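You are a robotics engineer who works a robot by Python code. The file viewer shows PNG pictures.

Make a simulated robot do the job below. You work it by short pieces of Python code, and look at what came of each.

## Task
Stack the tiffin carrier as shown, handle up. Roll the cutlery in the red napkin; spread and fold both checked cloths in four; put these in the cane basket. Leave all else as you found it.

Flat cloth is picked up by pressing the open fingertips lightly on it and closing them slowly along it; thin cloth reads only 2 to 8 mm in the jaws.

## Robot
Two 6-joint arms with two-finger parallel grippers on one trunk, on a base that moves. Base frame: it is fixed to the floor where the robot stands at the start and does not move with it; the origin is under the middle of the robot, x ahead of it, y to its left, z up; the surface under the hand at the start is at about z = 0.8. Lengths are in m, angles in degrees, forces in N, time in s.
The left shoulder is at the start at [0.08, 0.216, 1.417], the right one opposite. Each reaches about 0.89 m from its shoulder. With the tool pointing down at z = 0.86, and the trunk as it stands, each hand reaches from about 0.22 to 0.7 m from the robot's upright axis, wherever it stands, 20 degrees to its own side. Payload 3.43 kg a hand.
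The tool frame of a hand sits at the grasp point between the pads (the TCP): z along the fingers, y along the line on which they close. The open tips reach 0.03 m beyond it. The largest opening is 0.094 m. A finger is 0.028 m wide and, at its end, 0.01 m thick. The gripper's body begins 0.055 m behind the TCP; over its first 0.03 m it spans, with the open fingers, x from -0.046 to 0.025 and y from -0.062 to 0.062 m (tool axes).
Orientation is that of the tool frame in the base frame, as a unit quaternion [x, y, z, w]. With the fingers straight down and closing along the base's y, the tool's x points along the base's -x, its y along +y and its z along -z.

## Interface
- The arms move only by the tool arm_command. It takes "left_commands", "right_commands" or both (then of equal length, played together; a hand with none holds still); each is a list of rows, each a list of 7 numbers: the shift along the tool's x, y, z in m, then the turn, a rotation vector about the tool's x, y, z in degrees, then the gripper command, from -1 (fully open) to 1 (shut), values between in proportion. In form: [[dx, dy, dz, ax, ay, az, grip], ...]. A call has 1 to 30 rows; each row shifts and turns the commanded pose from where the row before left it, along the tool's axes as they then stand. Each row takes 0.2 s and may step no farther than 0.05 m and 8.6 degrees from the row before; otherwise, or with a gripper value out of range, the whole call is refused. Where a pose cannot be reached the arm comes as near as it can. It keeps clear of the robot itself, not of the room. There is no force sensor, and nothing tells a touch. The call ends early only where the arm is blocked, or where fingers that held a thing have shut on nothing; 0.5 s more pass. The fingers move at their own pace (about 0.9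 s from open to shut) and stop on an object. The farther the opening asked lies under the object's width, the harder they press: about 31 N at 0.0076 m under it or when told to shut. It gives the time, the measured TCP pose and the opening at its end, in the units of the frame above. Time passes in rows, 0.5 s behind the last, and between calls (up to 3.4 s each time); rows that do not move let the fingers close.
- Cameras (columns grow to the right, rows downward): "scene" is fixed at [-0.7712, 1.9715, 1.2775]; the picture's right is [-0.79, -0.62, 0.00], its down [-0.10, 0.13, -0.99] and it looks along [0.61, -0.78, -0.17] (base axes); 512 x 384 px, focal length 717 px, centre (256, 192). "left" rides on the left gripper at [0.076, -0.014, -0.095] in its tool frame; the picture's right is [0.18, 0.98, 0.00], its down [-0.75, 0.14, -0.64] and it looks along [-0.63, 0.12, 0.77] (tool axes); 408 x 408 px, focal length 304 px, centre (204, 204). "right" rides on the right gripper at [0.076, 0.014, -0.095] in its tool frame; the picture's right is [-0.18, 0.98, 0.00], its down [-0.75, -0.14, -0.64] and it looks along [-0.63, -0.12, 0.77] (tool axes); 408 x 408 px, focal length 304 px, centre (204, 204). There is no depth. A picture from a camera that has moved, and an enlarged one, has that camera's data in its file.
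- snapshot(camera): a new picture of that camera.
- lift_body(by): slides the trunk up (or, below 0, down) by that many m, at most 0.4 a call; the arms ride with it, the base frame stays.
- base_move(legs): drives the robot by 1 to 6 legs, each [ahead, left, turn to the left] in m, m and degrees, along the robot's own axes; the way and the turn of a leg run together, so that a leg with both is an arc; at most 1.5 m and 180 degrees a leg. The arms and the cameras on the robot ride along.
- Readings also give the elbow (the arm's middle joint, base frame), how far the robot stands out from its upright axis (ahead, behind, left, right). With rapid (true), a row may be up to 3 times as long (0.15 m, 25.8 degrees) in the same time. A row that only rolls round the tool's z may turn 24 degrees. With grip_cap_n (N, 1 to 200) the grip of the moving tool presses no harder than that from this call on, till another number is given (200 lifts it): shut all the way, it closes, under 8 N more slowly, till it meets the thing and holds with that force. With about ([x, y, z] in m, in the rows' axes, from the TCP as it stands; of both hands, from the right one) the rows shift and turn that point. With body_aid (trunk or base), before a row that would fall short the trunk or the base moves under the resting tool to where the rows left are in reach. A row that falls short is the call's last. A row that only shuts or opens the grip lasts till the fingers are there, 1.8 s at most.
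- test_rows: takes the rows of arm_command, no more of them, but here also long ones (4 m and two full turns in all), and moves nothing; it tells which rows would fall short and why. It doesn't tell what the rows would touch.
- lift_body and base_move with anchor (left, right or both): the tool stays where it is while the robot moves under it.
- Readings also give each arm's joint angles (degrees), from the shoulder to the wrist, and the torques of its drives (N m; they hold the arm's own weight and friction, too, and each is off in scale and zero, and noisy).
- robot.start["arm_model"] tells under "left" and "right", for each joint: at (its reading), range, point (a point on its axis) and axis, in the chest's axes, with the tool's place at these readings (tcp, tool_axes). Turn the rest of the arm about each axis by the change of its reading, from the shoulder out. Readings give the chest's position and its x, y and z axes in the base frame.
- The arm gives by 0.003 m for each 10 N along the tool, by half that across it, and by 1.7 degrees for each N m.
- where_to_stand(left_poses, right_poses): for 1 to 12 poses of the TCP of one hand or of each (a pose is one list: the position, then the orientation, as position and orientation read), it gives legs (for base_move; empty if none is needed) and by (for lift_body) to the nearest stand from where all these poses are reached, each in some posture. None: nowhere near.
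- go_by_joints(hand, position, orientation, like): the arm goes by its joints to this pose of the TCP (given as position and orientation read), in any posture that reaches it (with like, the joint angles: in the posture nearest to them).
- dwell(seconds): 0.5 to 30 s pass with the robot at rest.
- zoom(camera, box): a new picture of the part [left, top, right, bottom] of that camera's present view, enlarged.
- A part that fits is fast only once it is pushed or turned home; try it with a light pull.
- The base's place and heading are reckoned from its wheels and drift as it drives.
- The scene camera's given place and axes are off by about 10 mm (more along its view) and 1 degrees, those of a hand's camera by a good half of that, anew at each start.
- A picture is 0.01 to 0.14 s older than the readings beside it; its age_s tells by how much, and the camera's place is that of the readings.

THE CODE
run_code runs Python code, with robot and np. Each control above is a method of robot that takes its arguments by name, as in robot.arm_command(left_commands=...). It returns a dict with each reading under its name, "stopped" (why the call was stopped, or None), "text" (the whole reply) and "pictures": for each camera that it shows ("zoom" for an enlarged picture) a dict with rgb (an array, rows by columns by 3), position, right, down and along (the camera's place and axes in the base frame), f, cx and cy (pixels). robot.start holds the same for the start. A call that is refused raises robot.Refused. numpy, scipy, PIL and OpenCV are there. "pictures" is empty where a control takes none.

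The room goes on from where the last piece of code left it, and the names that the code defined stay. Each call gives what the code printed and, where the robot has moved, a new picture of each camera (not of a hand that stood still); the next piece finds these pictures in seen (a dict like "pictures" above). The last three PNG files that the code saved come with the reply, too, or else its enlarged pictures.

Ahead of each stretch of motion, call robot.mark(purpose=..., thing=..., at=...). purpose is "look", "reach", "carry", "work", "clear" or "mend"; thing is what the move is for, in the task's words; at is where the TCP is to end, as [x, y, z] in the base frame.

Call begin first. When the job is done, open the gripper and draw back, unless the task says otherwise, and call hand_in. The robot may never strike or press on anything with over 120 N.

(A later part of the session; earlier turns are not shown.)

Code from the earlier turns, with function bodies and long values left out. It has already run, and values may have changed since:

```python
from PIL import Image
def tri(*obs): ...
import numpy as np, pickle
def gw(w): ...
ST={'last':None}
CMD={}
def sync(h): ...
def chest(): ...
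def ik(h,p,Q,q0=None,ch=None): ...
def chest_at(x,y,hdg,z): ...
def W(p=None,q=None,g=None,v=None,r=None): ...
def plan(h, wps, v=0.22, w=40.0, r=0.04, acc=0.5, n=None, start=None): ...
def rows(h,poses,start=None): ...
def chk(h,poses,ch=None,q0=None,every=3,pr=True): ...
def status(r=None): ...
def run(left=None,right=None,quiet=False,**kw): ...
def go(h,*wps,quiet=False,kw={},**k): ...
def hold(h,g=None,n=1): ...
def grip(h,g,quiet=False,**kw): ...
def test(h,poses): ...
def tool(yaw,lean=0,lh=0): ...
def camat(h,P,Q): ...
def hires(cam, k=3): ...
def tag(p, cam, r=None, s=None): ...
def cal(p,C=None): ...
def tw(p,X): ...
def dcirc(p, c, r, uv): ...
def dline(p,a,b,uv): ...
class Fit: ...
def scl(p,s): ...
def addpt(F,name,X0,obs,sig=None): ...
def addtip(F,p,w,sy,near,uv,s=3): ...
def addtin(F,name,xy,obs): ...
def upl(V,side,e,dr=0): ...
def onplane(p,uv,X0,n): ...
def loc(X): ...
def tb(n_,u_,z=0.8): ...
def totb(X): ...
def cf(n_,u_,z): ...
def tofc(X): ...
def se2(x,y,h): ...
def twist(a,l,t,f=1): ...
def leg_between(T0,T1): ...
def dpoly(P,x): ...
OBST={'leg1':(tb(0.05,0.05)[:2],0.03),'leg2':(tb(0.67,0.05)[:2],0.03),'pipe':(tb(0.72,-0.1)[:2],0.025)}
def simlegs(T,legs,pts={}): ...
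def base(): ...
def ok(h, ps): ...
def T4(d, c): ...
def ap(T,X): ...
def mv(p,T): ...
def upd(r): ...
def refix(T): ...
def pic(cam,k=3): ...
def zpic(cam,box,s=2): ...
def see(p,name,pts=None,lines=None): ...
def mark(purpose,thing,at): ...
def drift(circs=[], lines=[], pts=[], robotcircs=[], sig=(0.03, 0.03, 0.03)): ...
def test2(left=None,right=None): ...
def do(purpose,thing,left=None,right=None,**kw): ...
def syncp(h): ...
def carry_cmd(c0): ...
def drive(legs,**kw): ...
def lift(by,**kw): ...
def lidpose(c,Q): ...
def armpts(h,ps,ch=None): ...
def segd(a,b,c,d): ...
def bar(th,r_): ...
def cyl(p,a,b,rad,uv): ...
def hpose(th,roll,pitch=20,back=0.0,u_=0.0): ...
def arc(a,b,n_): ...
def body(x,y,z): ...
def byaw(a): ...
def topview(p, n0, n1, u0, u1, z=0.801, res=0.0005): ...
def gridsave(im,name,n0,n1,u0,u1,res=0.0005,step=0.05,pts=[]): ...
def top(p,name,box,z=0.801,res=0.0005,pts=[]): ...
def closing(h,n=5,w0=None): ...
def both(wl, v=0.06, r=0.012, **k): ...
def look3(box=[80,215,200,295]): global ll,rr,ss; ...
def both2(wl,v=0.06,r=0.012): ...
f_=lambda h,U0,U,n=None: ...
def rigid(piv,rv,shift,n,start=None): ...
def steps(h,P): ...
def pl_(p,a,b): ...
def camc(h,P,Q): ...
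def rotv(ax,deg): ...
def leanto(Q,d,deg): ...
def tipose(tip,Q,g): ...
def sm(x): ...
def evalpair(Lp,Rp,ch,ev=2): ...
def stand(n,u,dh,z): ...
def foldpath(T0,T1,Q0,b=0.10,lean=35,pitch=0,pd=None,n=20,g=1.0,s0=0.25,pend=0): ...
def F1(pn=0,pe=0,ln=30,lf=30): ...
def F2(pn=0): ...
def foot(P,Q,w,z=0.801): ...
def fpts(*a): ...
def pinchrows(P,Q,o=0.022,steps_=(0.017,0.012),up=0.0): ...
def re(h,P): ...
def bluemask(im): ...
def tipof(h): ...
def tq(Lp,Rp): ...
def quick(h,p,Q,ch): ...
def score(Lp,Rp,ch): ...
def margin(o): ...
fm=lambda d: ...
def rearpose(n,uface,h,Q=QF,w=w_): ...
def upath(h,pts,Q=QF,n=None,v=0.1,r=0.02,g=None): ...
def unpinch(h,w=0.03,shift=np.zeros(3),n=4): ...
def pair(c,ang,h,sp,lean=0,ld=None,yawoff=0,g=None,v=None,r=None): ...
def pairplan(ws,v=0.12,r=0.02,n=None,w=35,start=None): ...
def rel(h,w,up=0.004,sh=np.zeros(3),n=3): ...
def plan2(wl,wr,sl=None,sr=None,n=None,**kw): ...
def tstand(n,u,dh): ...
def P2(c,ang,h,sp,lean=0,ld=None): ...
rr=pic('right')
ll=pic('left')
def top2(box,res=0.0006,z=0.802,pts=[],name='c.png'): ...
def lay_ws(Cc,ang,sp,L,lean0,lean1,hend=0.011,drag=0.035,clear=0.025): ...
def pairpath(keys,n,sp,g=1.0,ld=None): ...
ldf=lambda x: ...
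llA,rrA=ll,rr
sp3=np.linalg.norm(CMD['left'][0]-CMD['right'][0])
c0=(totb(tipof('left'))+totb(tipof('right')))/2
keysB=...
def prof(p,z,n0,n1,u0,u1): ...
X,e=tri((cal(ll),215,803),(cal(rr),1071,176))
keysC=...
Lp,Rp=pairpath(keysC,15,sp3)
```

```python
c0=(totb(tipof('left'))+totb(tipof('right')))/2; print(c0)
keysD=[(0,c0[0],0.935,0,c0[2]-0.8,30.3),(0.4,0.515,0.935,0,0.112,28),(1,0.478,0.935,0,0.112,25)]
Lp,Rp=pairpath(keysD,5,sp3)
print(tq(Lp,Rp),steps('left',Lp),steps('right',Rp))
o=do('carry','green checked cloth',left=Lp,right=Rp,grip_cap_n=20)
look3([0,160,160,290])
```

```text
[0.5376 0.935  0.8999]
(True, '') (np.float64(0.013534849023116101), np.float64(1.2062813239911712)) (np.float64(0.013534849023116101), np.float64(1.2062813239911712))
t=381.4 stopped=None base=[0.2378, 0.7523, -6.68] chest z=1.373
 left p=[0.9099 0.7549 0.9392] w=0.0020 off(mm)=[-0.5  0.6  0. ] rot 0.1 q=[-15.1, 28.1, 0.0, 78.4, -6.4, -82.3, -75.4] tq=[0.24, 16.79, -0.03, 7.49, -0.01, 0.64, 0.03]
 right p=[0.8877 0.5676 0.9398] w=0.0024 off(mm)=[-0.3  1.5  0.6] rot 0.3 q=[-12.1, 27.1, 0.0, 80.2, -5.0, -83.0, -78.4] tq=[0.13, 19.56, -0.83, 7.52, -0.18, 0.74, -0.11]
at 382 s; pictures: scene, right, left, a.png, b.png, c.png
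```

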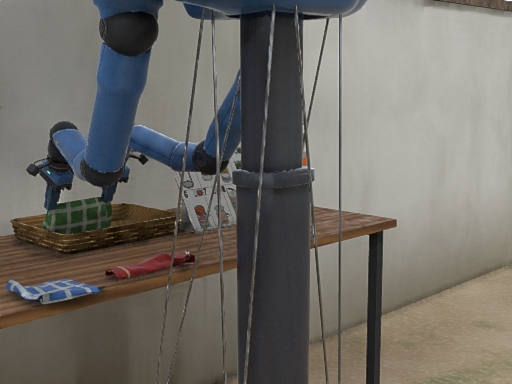

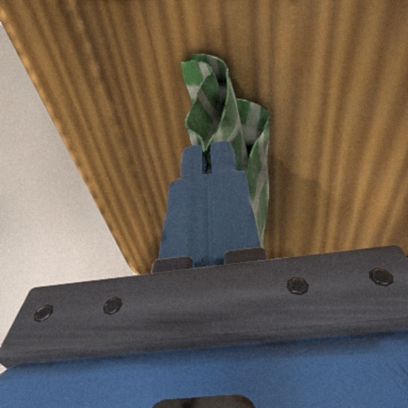

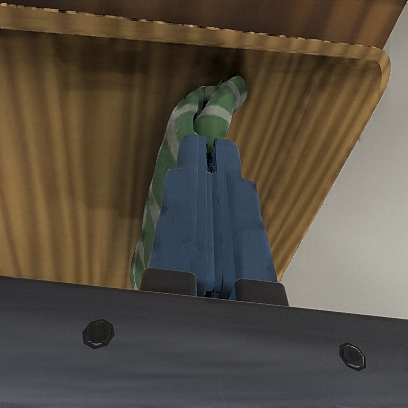

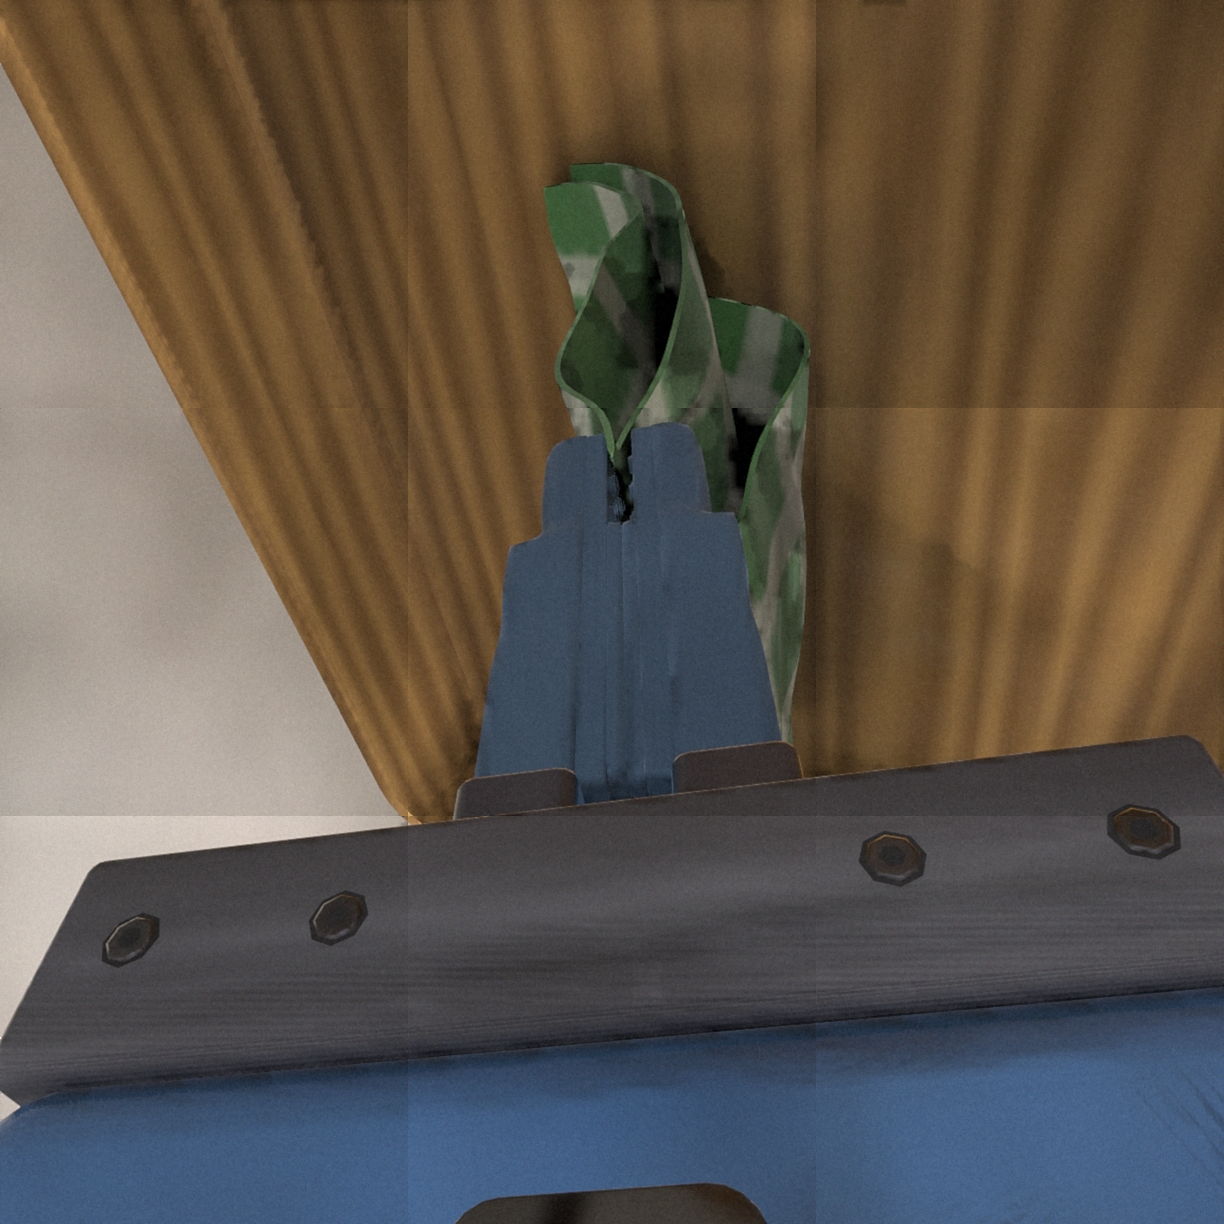

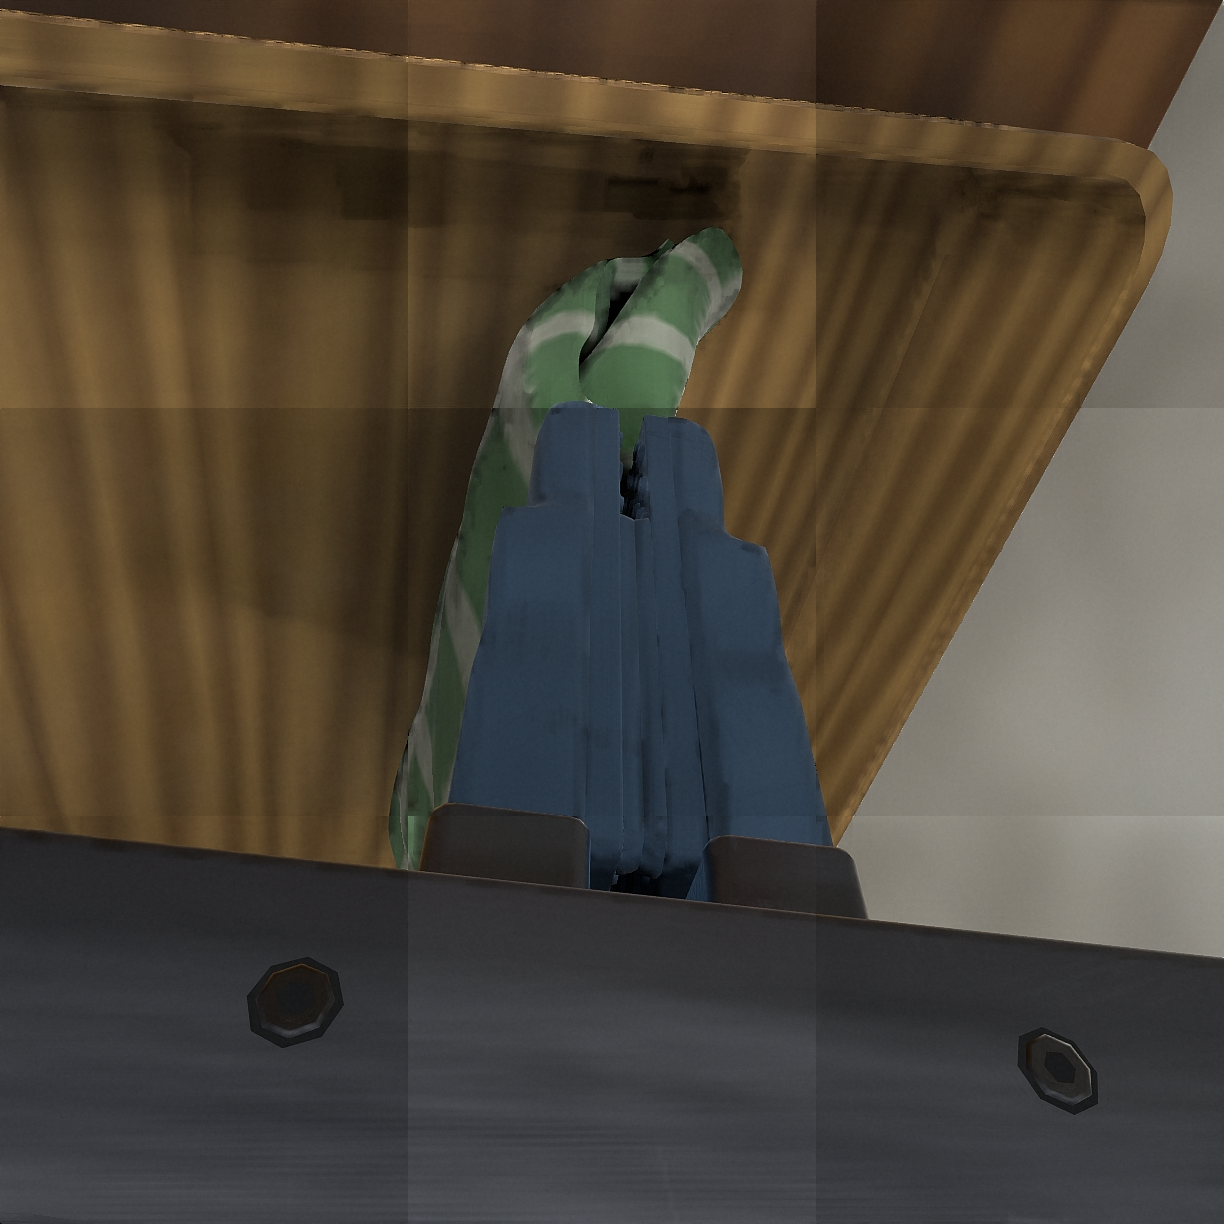

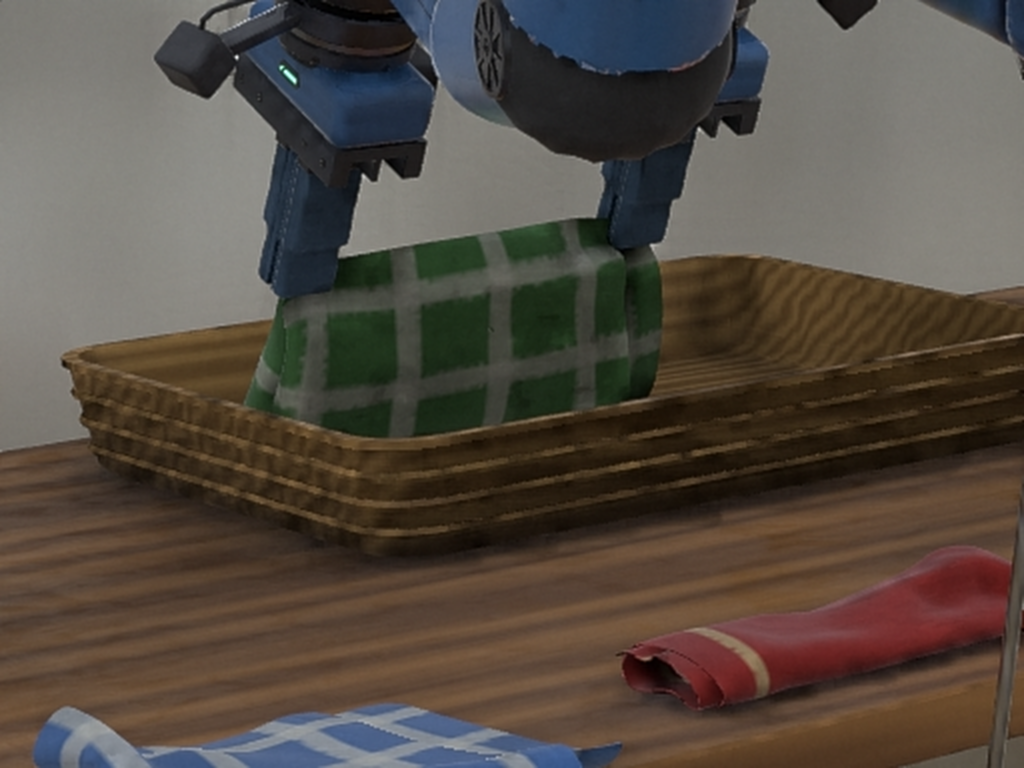

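```python
keysE=[(0,0.478,0.935,0,0.112,25),(0.3,0.450,0.935,0,0.088,22),(0.7,0.412,0.935,0,0.048,17),(1,0.392,0.935,0,0.023,14)]
Lp,Rp=pairpath(keysE,8,sp3)
print(tq(Lp,Rp),steps('left',Lp),steps('right',Rp),evalpair(Lp,Rp,chest(),ev=1))
o=do('carry','green checked cloth',left=Lp,right=Rp,grip_cap_n=20)
look3([0,160,160,290])
```

```text
(True, '') (np.float64(0.017202119306940832), np.float64(1.6176243832236885)) (np.float64(0.017202119306940832), np.float64(1.6176243832236885)) ({'left': (0.0, 3), 'right': (0.0, 0)}, 'arm gap 0.190 hand gap 0.190', 'q6min', [-85, -85], 'q4max', [80, 82], 'q4min', [78, 80])
t=383.6 stopped=None base=[0.2378, 0.7523, -6.68] chest z=1.373
 left p=[0.8305 0.7643 0.8518] w=0.0020 off(mm)=[ 0.1  0.5 -0.3] rot 0.3 q=[-16.5, 19.9, 0.0, 77.8, -4.0, -84.5, -73.5] tq=[0.34, 13.92, -0.21, 6.92, 0.15, 0.23, 0.02]
 right p=[0.8073 0.5771 0.8527] w=0.0024 off(mm)=[-0.7  1.5  0.6] rot 0.3 q=[-13.2, 18.4, 0.0, 80.2, -3.2, -84.8, -77.0] tq=[0.48, 15.48, -0.65, 7.39, -0.07, 0.37, -0.08]
at 384 s; pictures: scene, right, left, a.png, b.png, c.png
```

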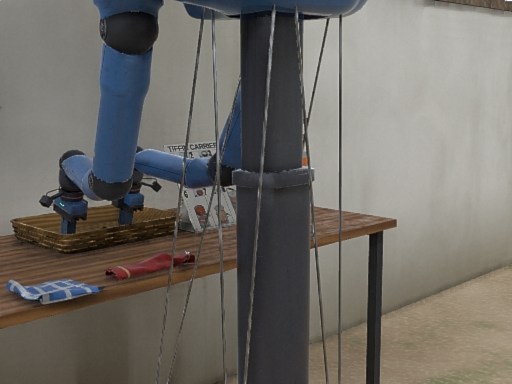

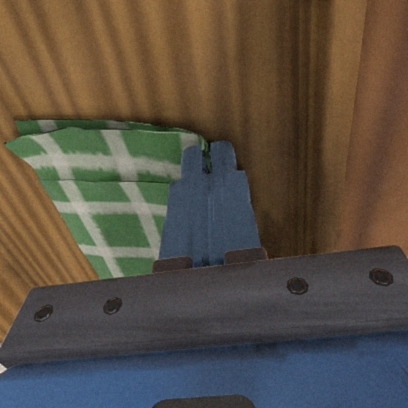

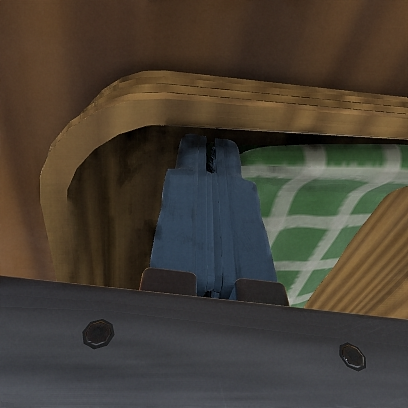

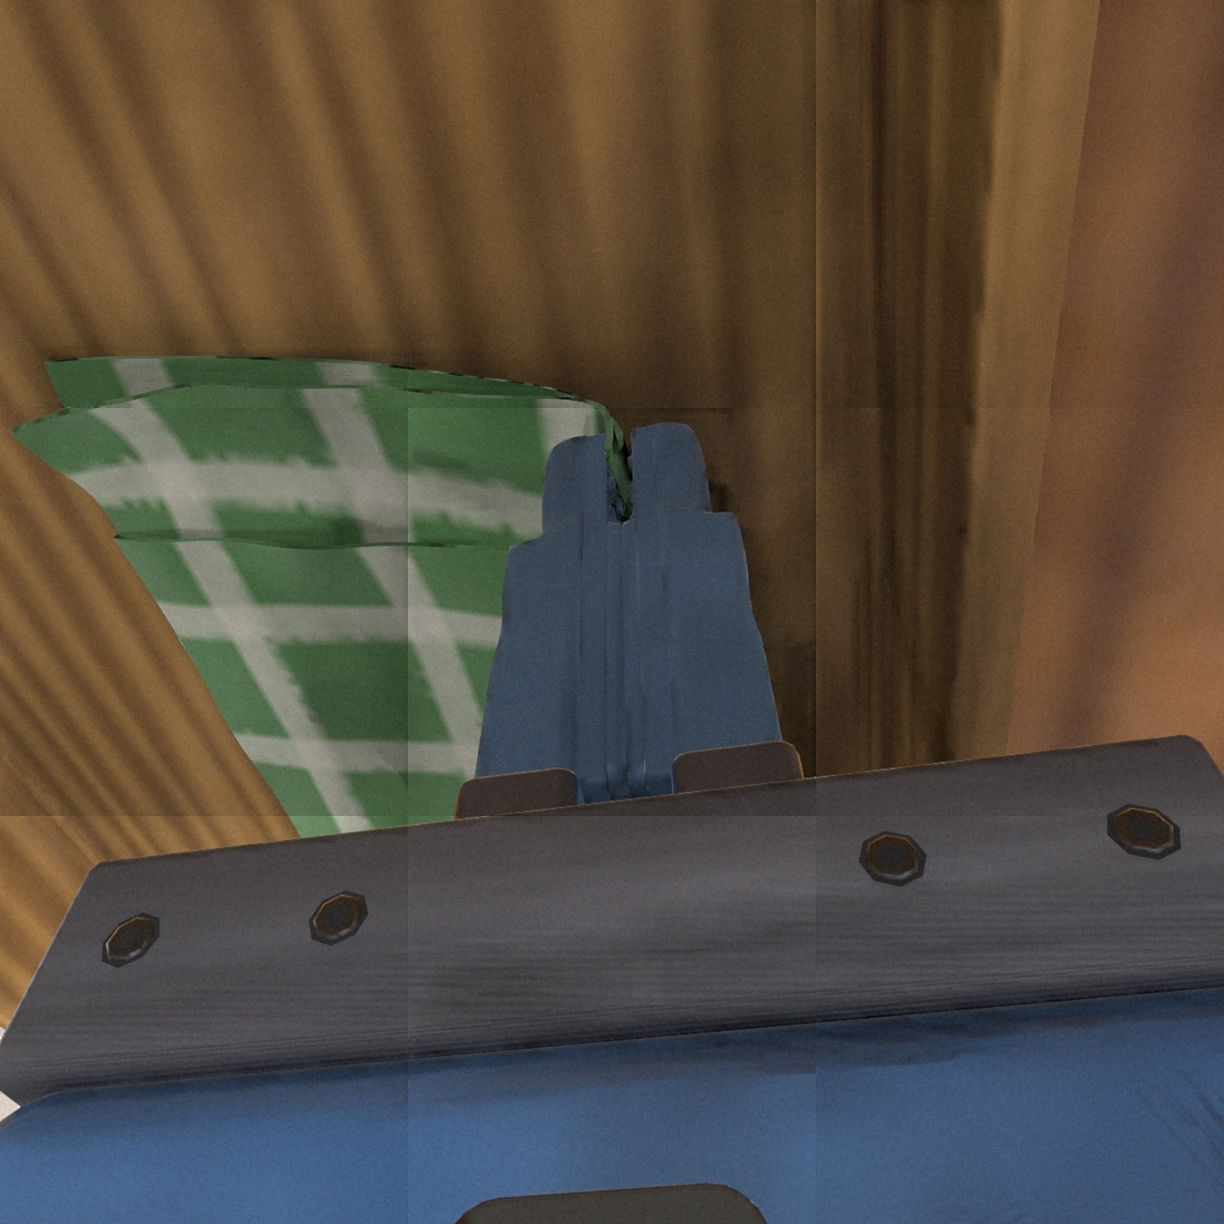

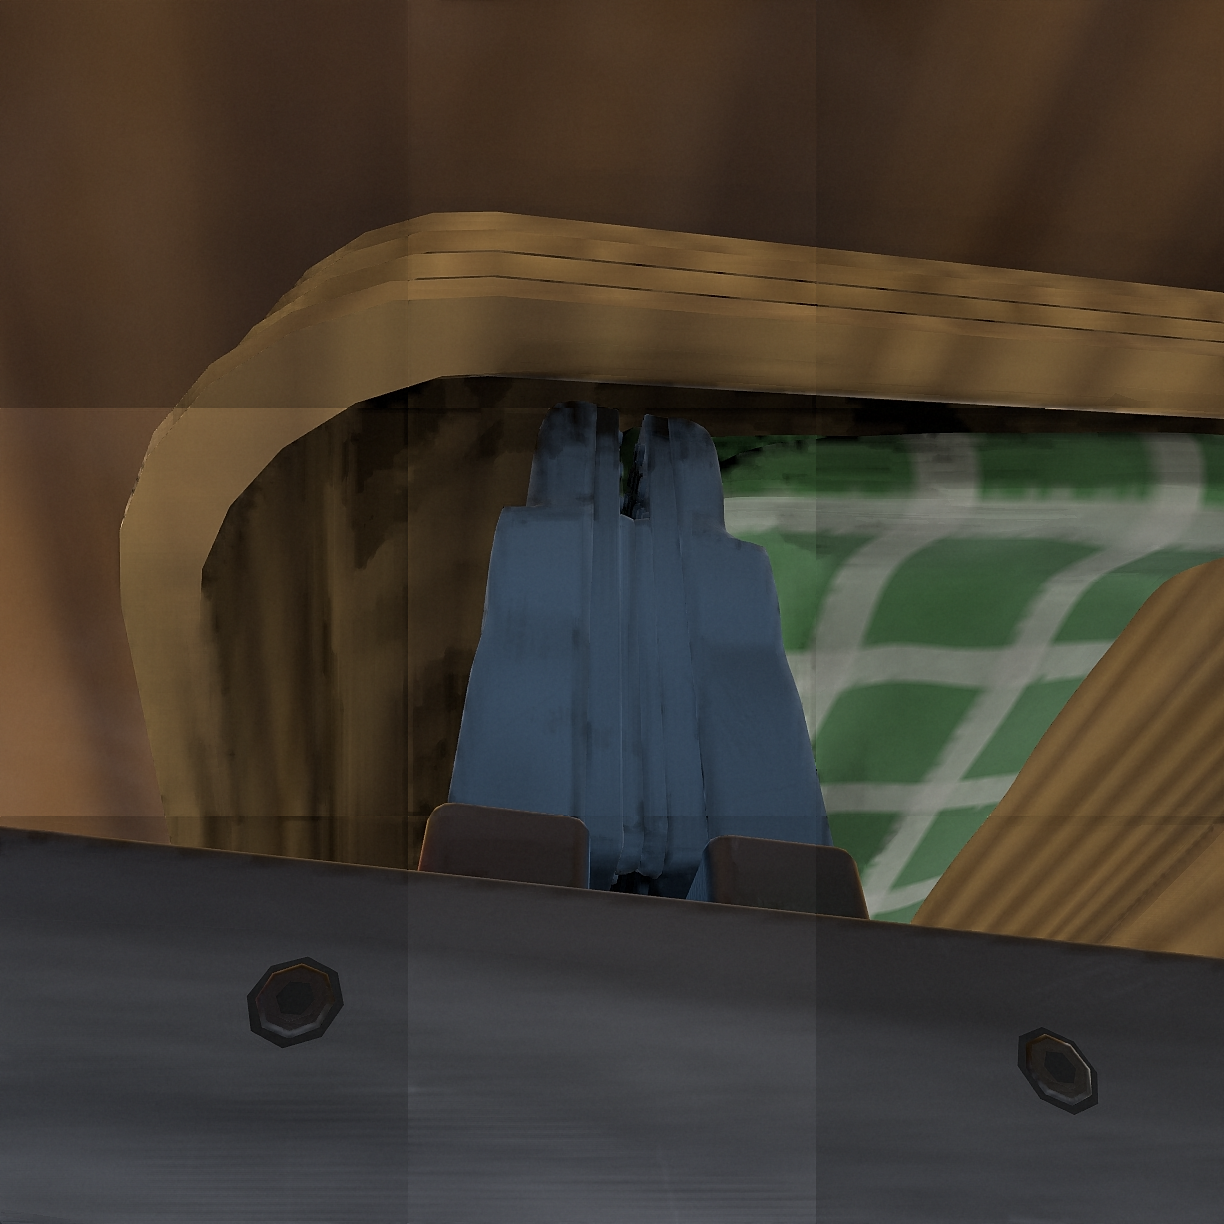

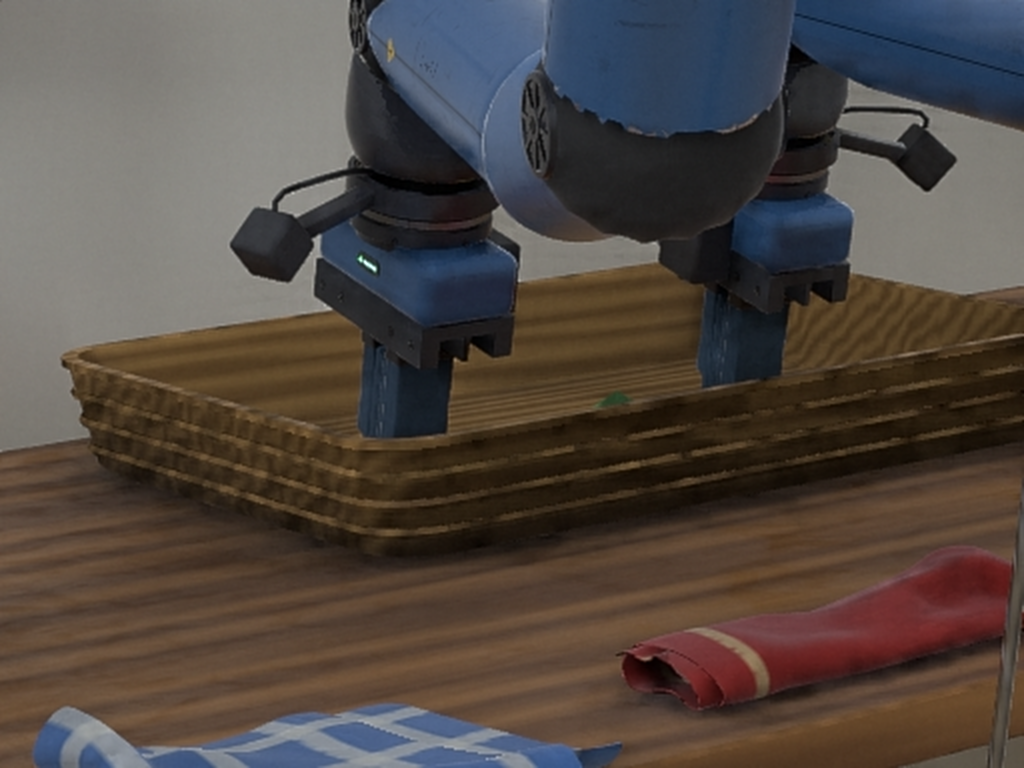

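```python
Lr=rel('left',0.026,up=0.004); Rr_=rel('right',0.026,up=0.004)
g=gw(0.026)
ws=[pair((0.386,0.935),0,0.06,sp3,lean=14,g=g),pair((0.385,0.935),0,0.15,sp3+0.01,lean=14,g=gw(0.035))]
Lp,Rp=pairplan(ws,v=0.14,start=(Lr[-1],Rr_[-1]))
Lp=Lr+Lp;Rp=Rr_+Rp
print(len(Lp),tq(Lp,Rp))
o=do('clear','green checked cloth',left=Lp,right=Rp)
look3([0,160,200,310])
top2((0.3,0.7,0.7,1.12),res=0.0007,z=0.812,name='d.png')
see(rr,'a.png');see(ll,'b.png');Image.open('d.png').save('e.png')
```

```text
9 (True, '')
t=386.1 stopped=None base=[0.2378, 0.7523, -6.68] chest z=1.373
 left p=[0.8239 0.7701 0.9793] w=0.0343 off(mm)=[-0.2  0.5  0.2] rot 0.1 q=[-16.1, 22.8, 0.0, 96.9, -4.0, -106.2, -75.4] tq=[0.08, 14.93, -0.25, 6.84, -0.01, 0.51, 0.06]
 right p=[0.8001 0.5728 0.9797] w=0.0343 off(mm)=[-0.3  1.3  0.6] rot 0.3 q=[-12.9, 21.8, 0.0, 98.6, -3.5, -106.7, -78.6] tq=[-0.31, 16.82, -1.04, 7.15, -0.14, 0.45, 0.06]
at 386 s; pictures: scene, right, left, a.png, b.png, e.png
```

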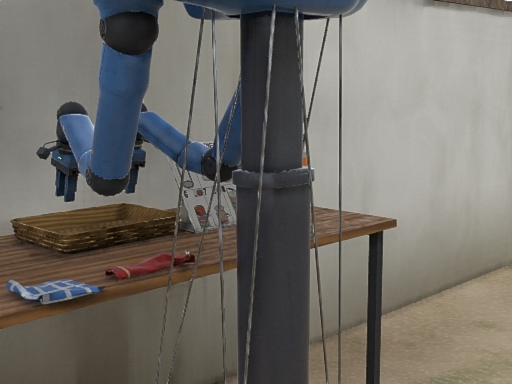

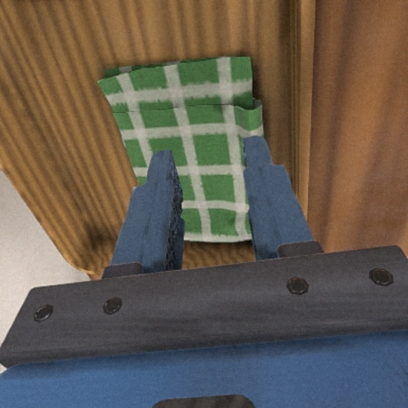

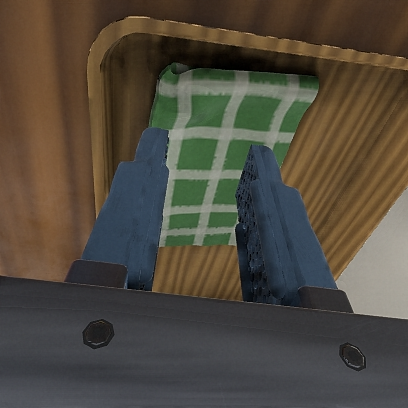

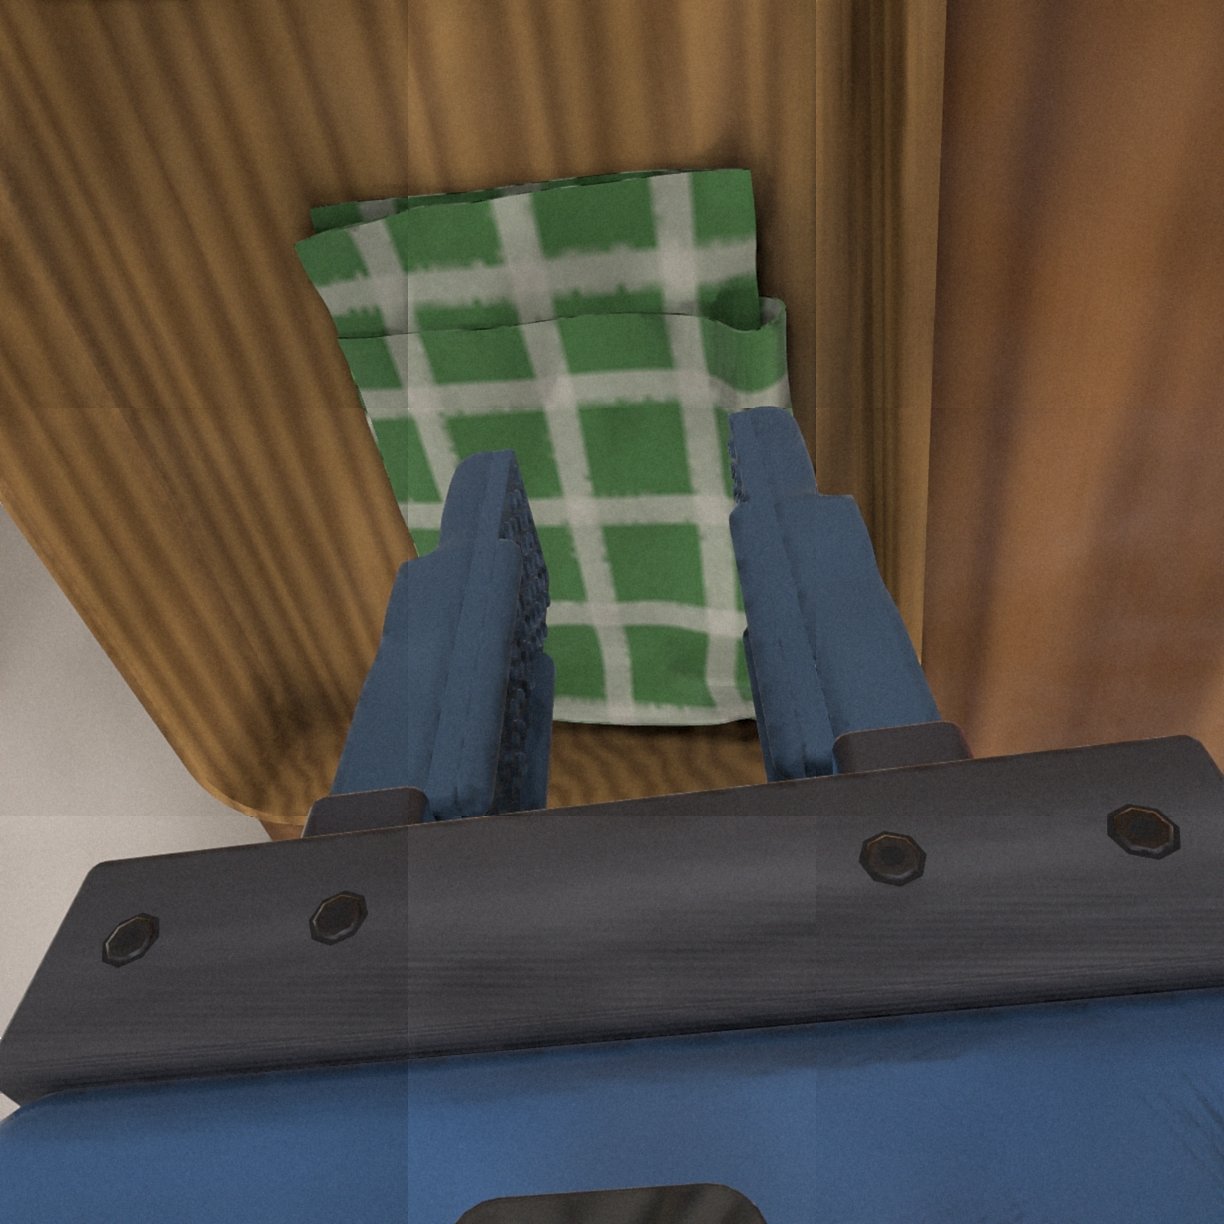

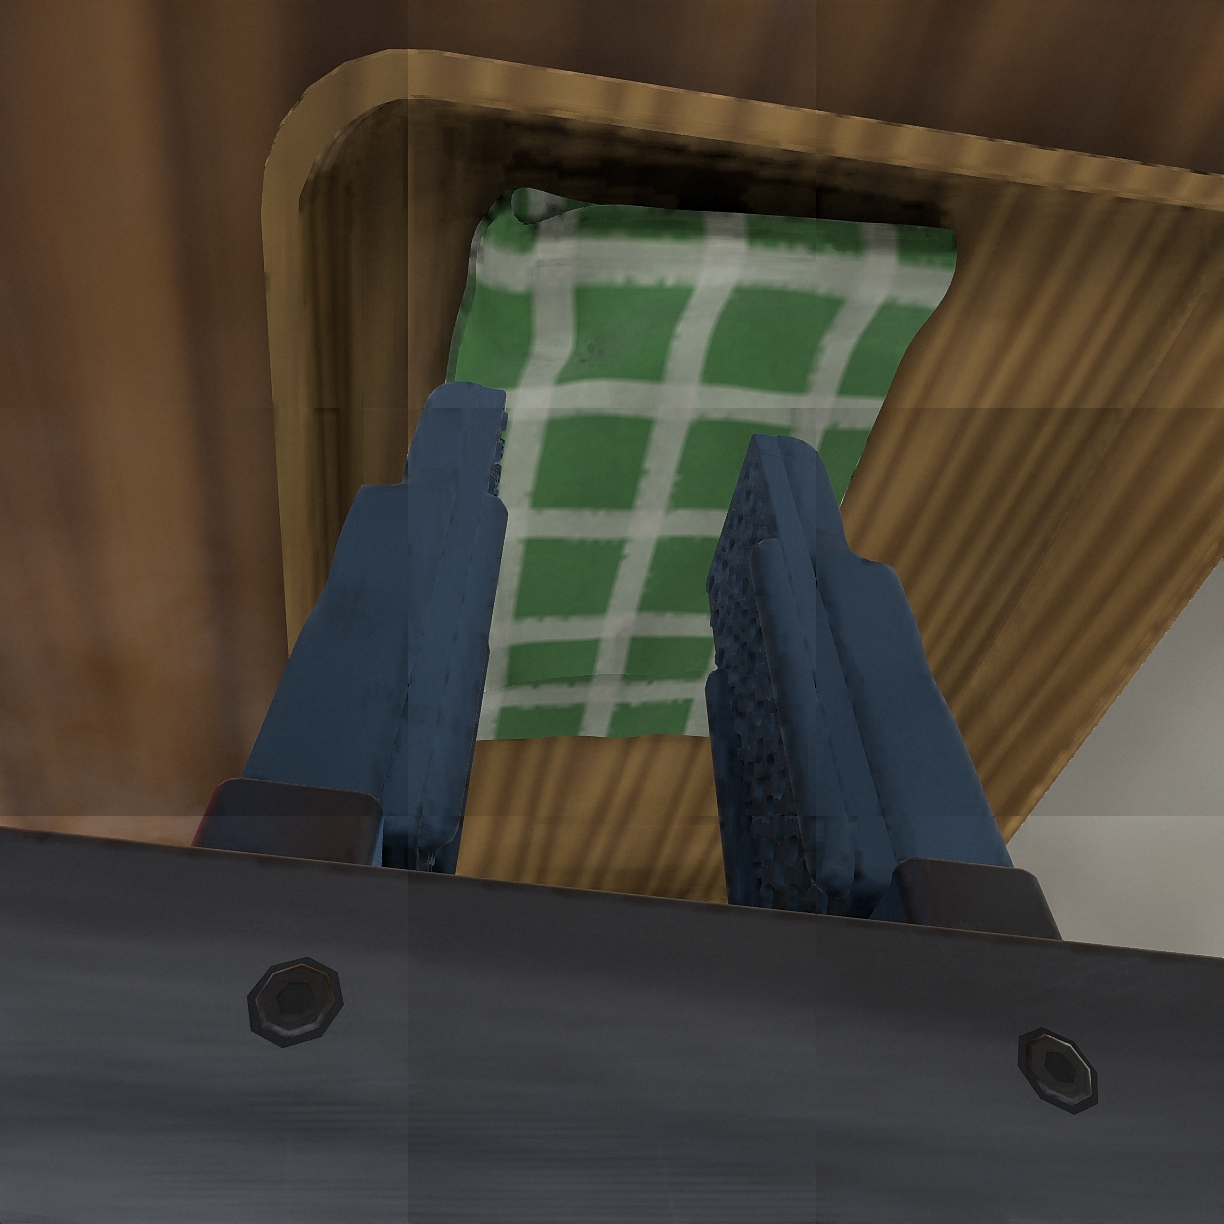

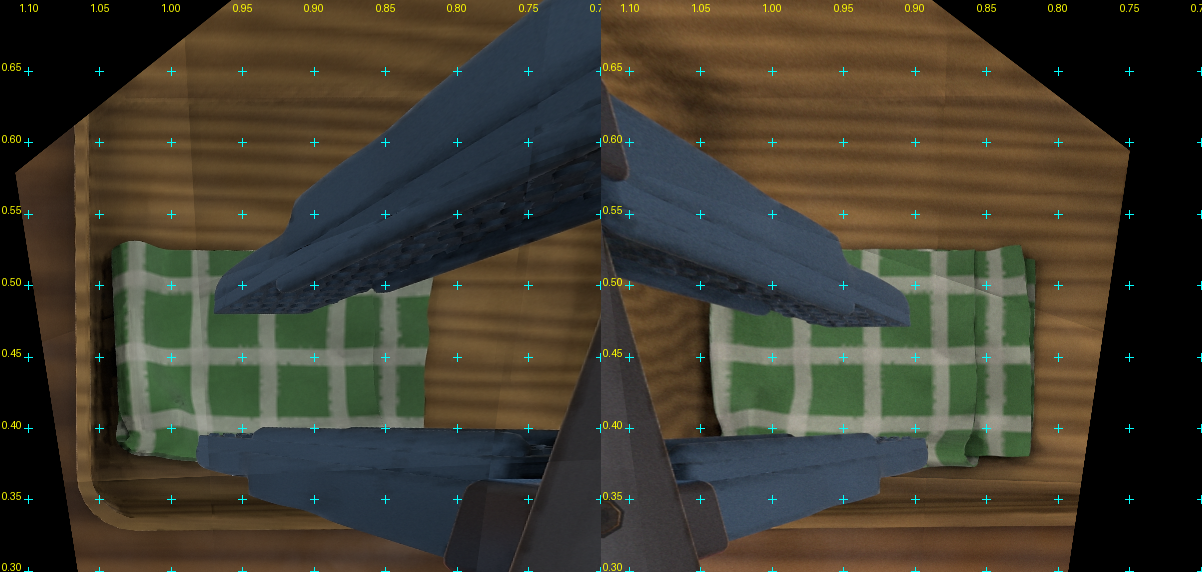

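```python
rrG,llG=rr,ll
for nr in (-0.38,-0.41,-0.44):
    chS=stand(nr,1.262,0,1.373)
    for ln in (45,55,60):
        a,b=P2((0.004,1.262),0,0.006,0.118,lean=ln); a2,b2=P2((-0.03,1.262),0,0.04,0.118,lean=ln)
        print(nr,ln,fm(score([a,a2],[b,b2],chS)),evalpair([a,a2],[b,b2],chS,ev=1)[0::2])
T=tstand(-0.43,1.262,0); lg=leg_between(base(),T); simlegs(base(),[lg]); print(ST['last']['stands out'], OBST)
ss=zpic('scene',[0,265,115,315]); see(ss,'c.png')
```

```text
-0.38 45 {'q1L': 56.522, 'q1R': 56.522, 'D': 0.452, 'q6': 63.406, 'gap': 0.118} ({'left': (0.0, 1), 'right': (0.0, 1)}, 'q6min', 'q4max', 'q4min')
-0.38 55 {'q1L': 63.728, 'q1R': 63.728, 'D': 0.473, 'q6': 62.231, 'gap': 0.118} ({'left': (0.0, 0), 'right': (0.0, 0)}, 'q6min', 'q4max', 'q4min')
-0.38 60 {'q1L': 67.049, 'q1R': 67.049, 'D': 0.487, 'q6': 63.214, 'gap': 0.118} ({'left': (0.0, 1), 'right': (0.0, 1)}, 'q6min', 'q4max', 'q4min')
-0.41 45 {'q1L': 49.555, 'q1R': 49.555, 'D': 0.462, 'q6': 59.804, 'gap': 0.118} ({'left': (0.0, 1), 'right': (0.0, 1)}, 'q6min', 'q4max', 'q4min')
-0.41 55 {'q1L': 55.6, 'q1R': 55.6, 'D': 0.481, 'q6': 56.228, 'gap': 0.118} ({'left': (0.0, 1), 'right': (0.0, 1)}, 'q6min', 'q4max', 'q4min')
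-0.41 60 {'q1L': 58.427, 'q1R': 58.427, 'D': 0.494, 'q6': 56.164, 'gap': 0.118} ({'left': (0.0, 1), 'right': (0.0, 1)}, 'q6min', 'q4max', 'q4min')
-0.44 45 {'q1L': 43.78, 'q1R': 43.78, 'D': 0.474, 'q6': 57.179, 'gap': 0.118} ({'left': (0.0, 1), 'right': (0.0, 1)}, 'q6min', 'q4max', 'q4min')
-0.44 55 {'q1L': 48.788, 'q1R': 48.788, 'D': 0.491, 'q6': 51.481, 'gap': 0.118} ({'left': (0.0, 1), 'right': (0.0, 1)}, 'q6min', 'q4max', 'q4min')
-0.44 60 {'q1L': 51.144, 'q1R': 51.144, 'D': 0.502, 'q6': 50.376, 'gap': 0.118} ({'left': (0.0, 1), 'right': (0.0, 1)}, 'q6min', 'q4max', 'q4min')
[-0.227  0.314 -0.12 ] {'leg1': 0.582, 'leg2': 0.896, 'pipe': 1.129, 'legL': 0.154} wall 0.687 end [0.049 1.091] -6.8
[0.61, 0.39, 0.34, 0.38] {'leg1': (array([ 0.382 , -0.1694]), 0.03), 'leg2': (array([ 0.9977, -0.2428]), 0.03), 'pipe': (array([ 1.0736, -0.4669]), 0.022), 'legL': (array([0.5433, 1.2172]), 0.022)}
at 386 s; pictures: c.png
```

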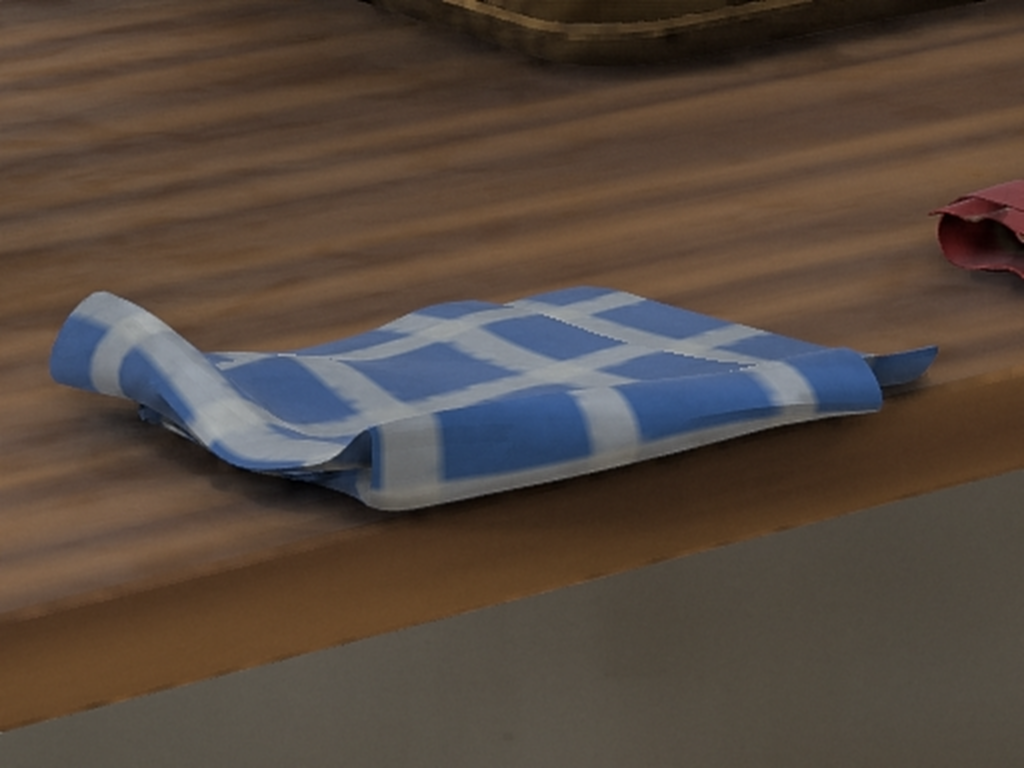

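```python
mid=(CMD['left'][0]+CMD['right'][0])/2
endp=(T@np.linalg.inv(base())@np.r_[mid[:2],1])[:2]; print(totb(np.r_[endp,mid[2]]))
robot.mark(purpose='reach',thing='blue checked cloth',at=[float(endp[0]),float(endp[1]),float(mid[2])])
o=drive([lg]); sync('left');sync('right')
print(o['stopped'],totb(np.r_[base()[:2,2],0]),totb(tipof('left')),totb(tipof('right')),CMD['left'][2],CMD['right'][2])
llB,rrB=pic('left'),pic('right')
c0=(totb(tipof('left'))+totb(tipof('right')))/2
keysF=[(0,c0[0],c0[1],0,0.15,14),(0.5,0.05,1.262,0,0.11,30),(1,-0.028,1.262,0,0.062,42)]
```

```text
[0.1501 1.2476 0.9791]
t=389.1 stopped=None base=[0.0582, 1.0859, -7.08] chest z=1.373
 left p=[0.6426 1.1002 0.9786] w=0.0343 off(mm)=[-1.9 -0.3 -0.5] rot 0.1 q=[-16.1, 22.8, 0.0, 96.8, -4.0, -106.1, -75.4] tq=[-0.19, 14.77, -0.1, 6.9, -0.07, 0.35, 0.07]
 right p=[0.6179 0.9033 0.9785] w=0.0343 off(mm)=[-2.1  0.8 -0.6] rot 0.3 q=[-12.8, 21.8, 0.0, 98.4, -3.2, -106.7, -78.6] tq=[-0.74, 16.76, -0.78, 7.07, 0.03, 0.37, -0.04]
[0.62, 0.39, 0.35, 0.36] None
None [-0.4202  1.2582  0.    ] [0.1657 1.3415 0.9495] [0.1643 1.1431 0.9494] 0.25531914893617014 0.25531914893617014
at 389 s; pictures: scene, right, left, 2157_zoom.png, 2158_zoom.png, 2159_zoom.png
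```

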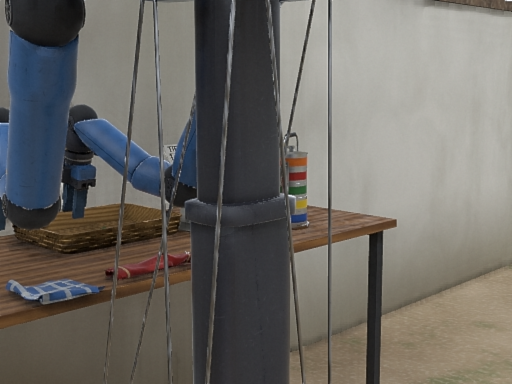

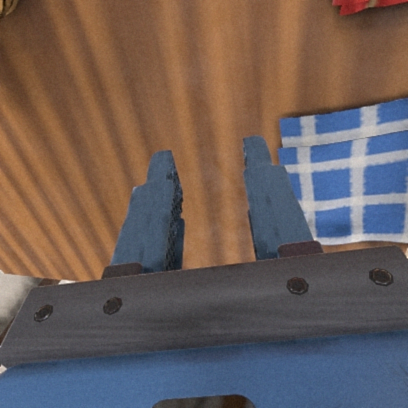

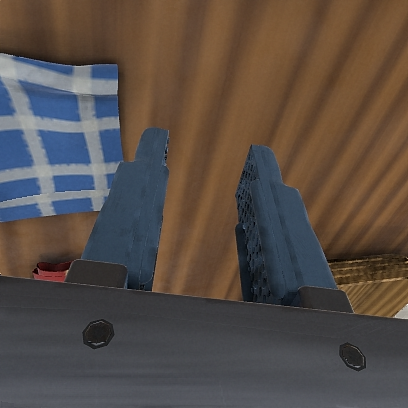

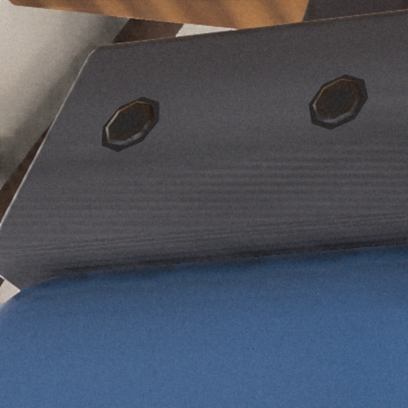

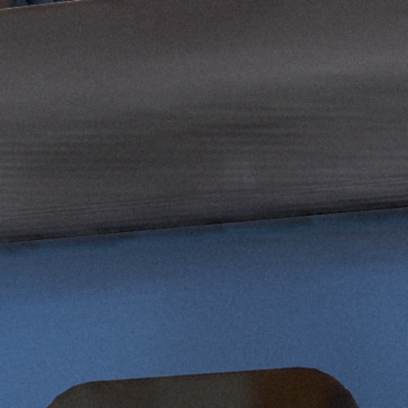

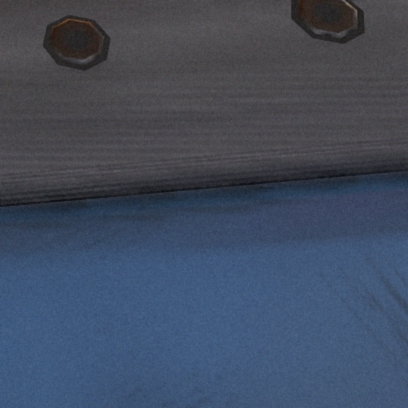

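```python
top(llB,'t1.png',(-0.05,0.2,1.1,1.4),z=0.805,res=0.0006); top(rrB,'t2.png',(-0.05,0.2,1.1,1.4),z=0.805,res=0.0006)
ws=[pair((0.06,1.258),0,0.12,0.16,lean=30,g=gw(0.045)),pair((-0.04,1.263),0,0.062,0.125,lean=48,g=gw(0.05))]
Lp,Rp=pairplan(ws,v=0.16,r=0.04)
print(len(Lp),evalpair(Lp,Rp,chest(),ev=1),fm(score(Lp,Rp,chest())),tq(Lp,Rp))
if tq(Lp,Rp)[0]:
    o=do('reach','blue checked cloth',left=Lp,right=Rp)
    look3([0,230,140,330])
```

```text
10 ({'left': (0.0, 7), 'right': (0.0, 0)}, 'arm gap 0.125 hand gap 0.125', 'q6min', [-105, -106], 'q4max', [124, 123], 'q4min', [100, 101]) {'q1L': 49.413, 'q1R': 51.239, 'D': 0.496, 'q6': 99.144, 'gap': 0.128} (True, '')
t=391.4 stopped=None base=[0.056, 1.0915, -6.98] chest z=1.373
 left p=[0.4206 1.1121 0.8832] w=0.0503 off(mm)=[-0.9  1.7  1.1] rot 0.1 q=[-49.4, -25.8, 0.0, 120.6, -38.7, -64.9, -33.1] tq=[0.7, 1.1, -0.31, 7.84, -0.53, 0.62, 0.02]
 right p=[0.4062 0.9878 0.883 ] w=0.0493 off(mm)=[-0.5  1.5  0.9] rot 0.3 q=[-51.2, -24.4, 0.0, 119.7, -39.3, -66.0, -32.0] tq=[-0.45, 2.11, -1.42, 7.42, -0.7, 0.59, -0.03]
at 391 s; pictures: scene, right, left, a.png, b.png, c.png
```

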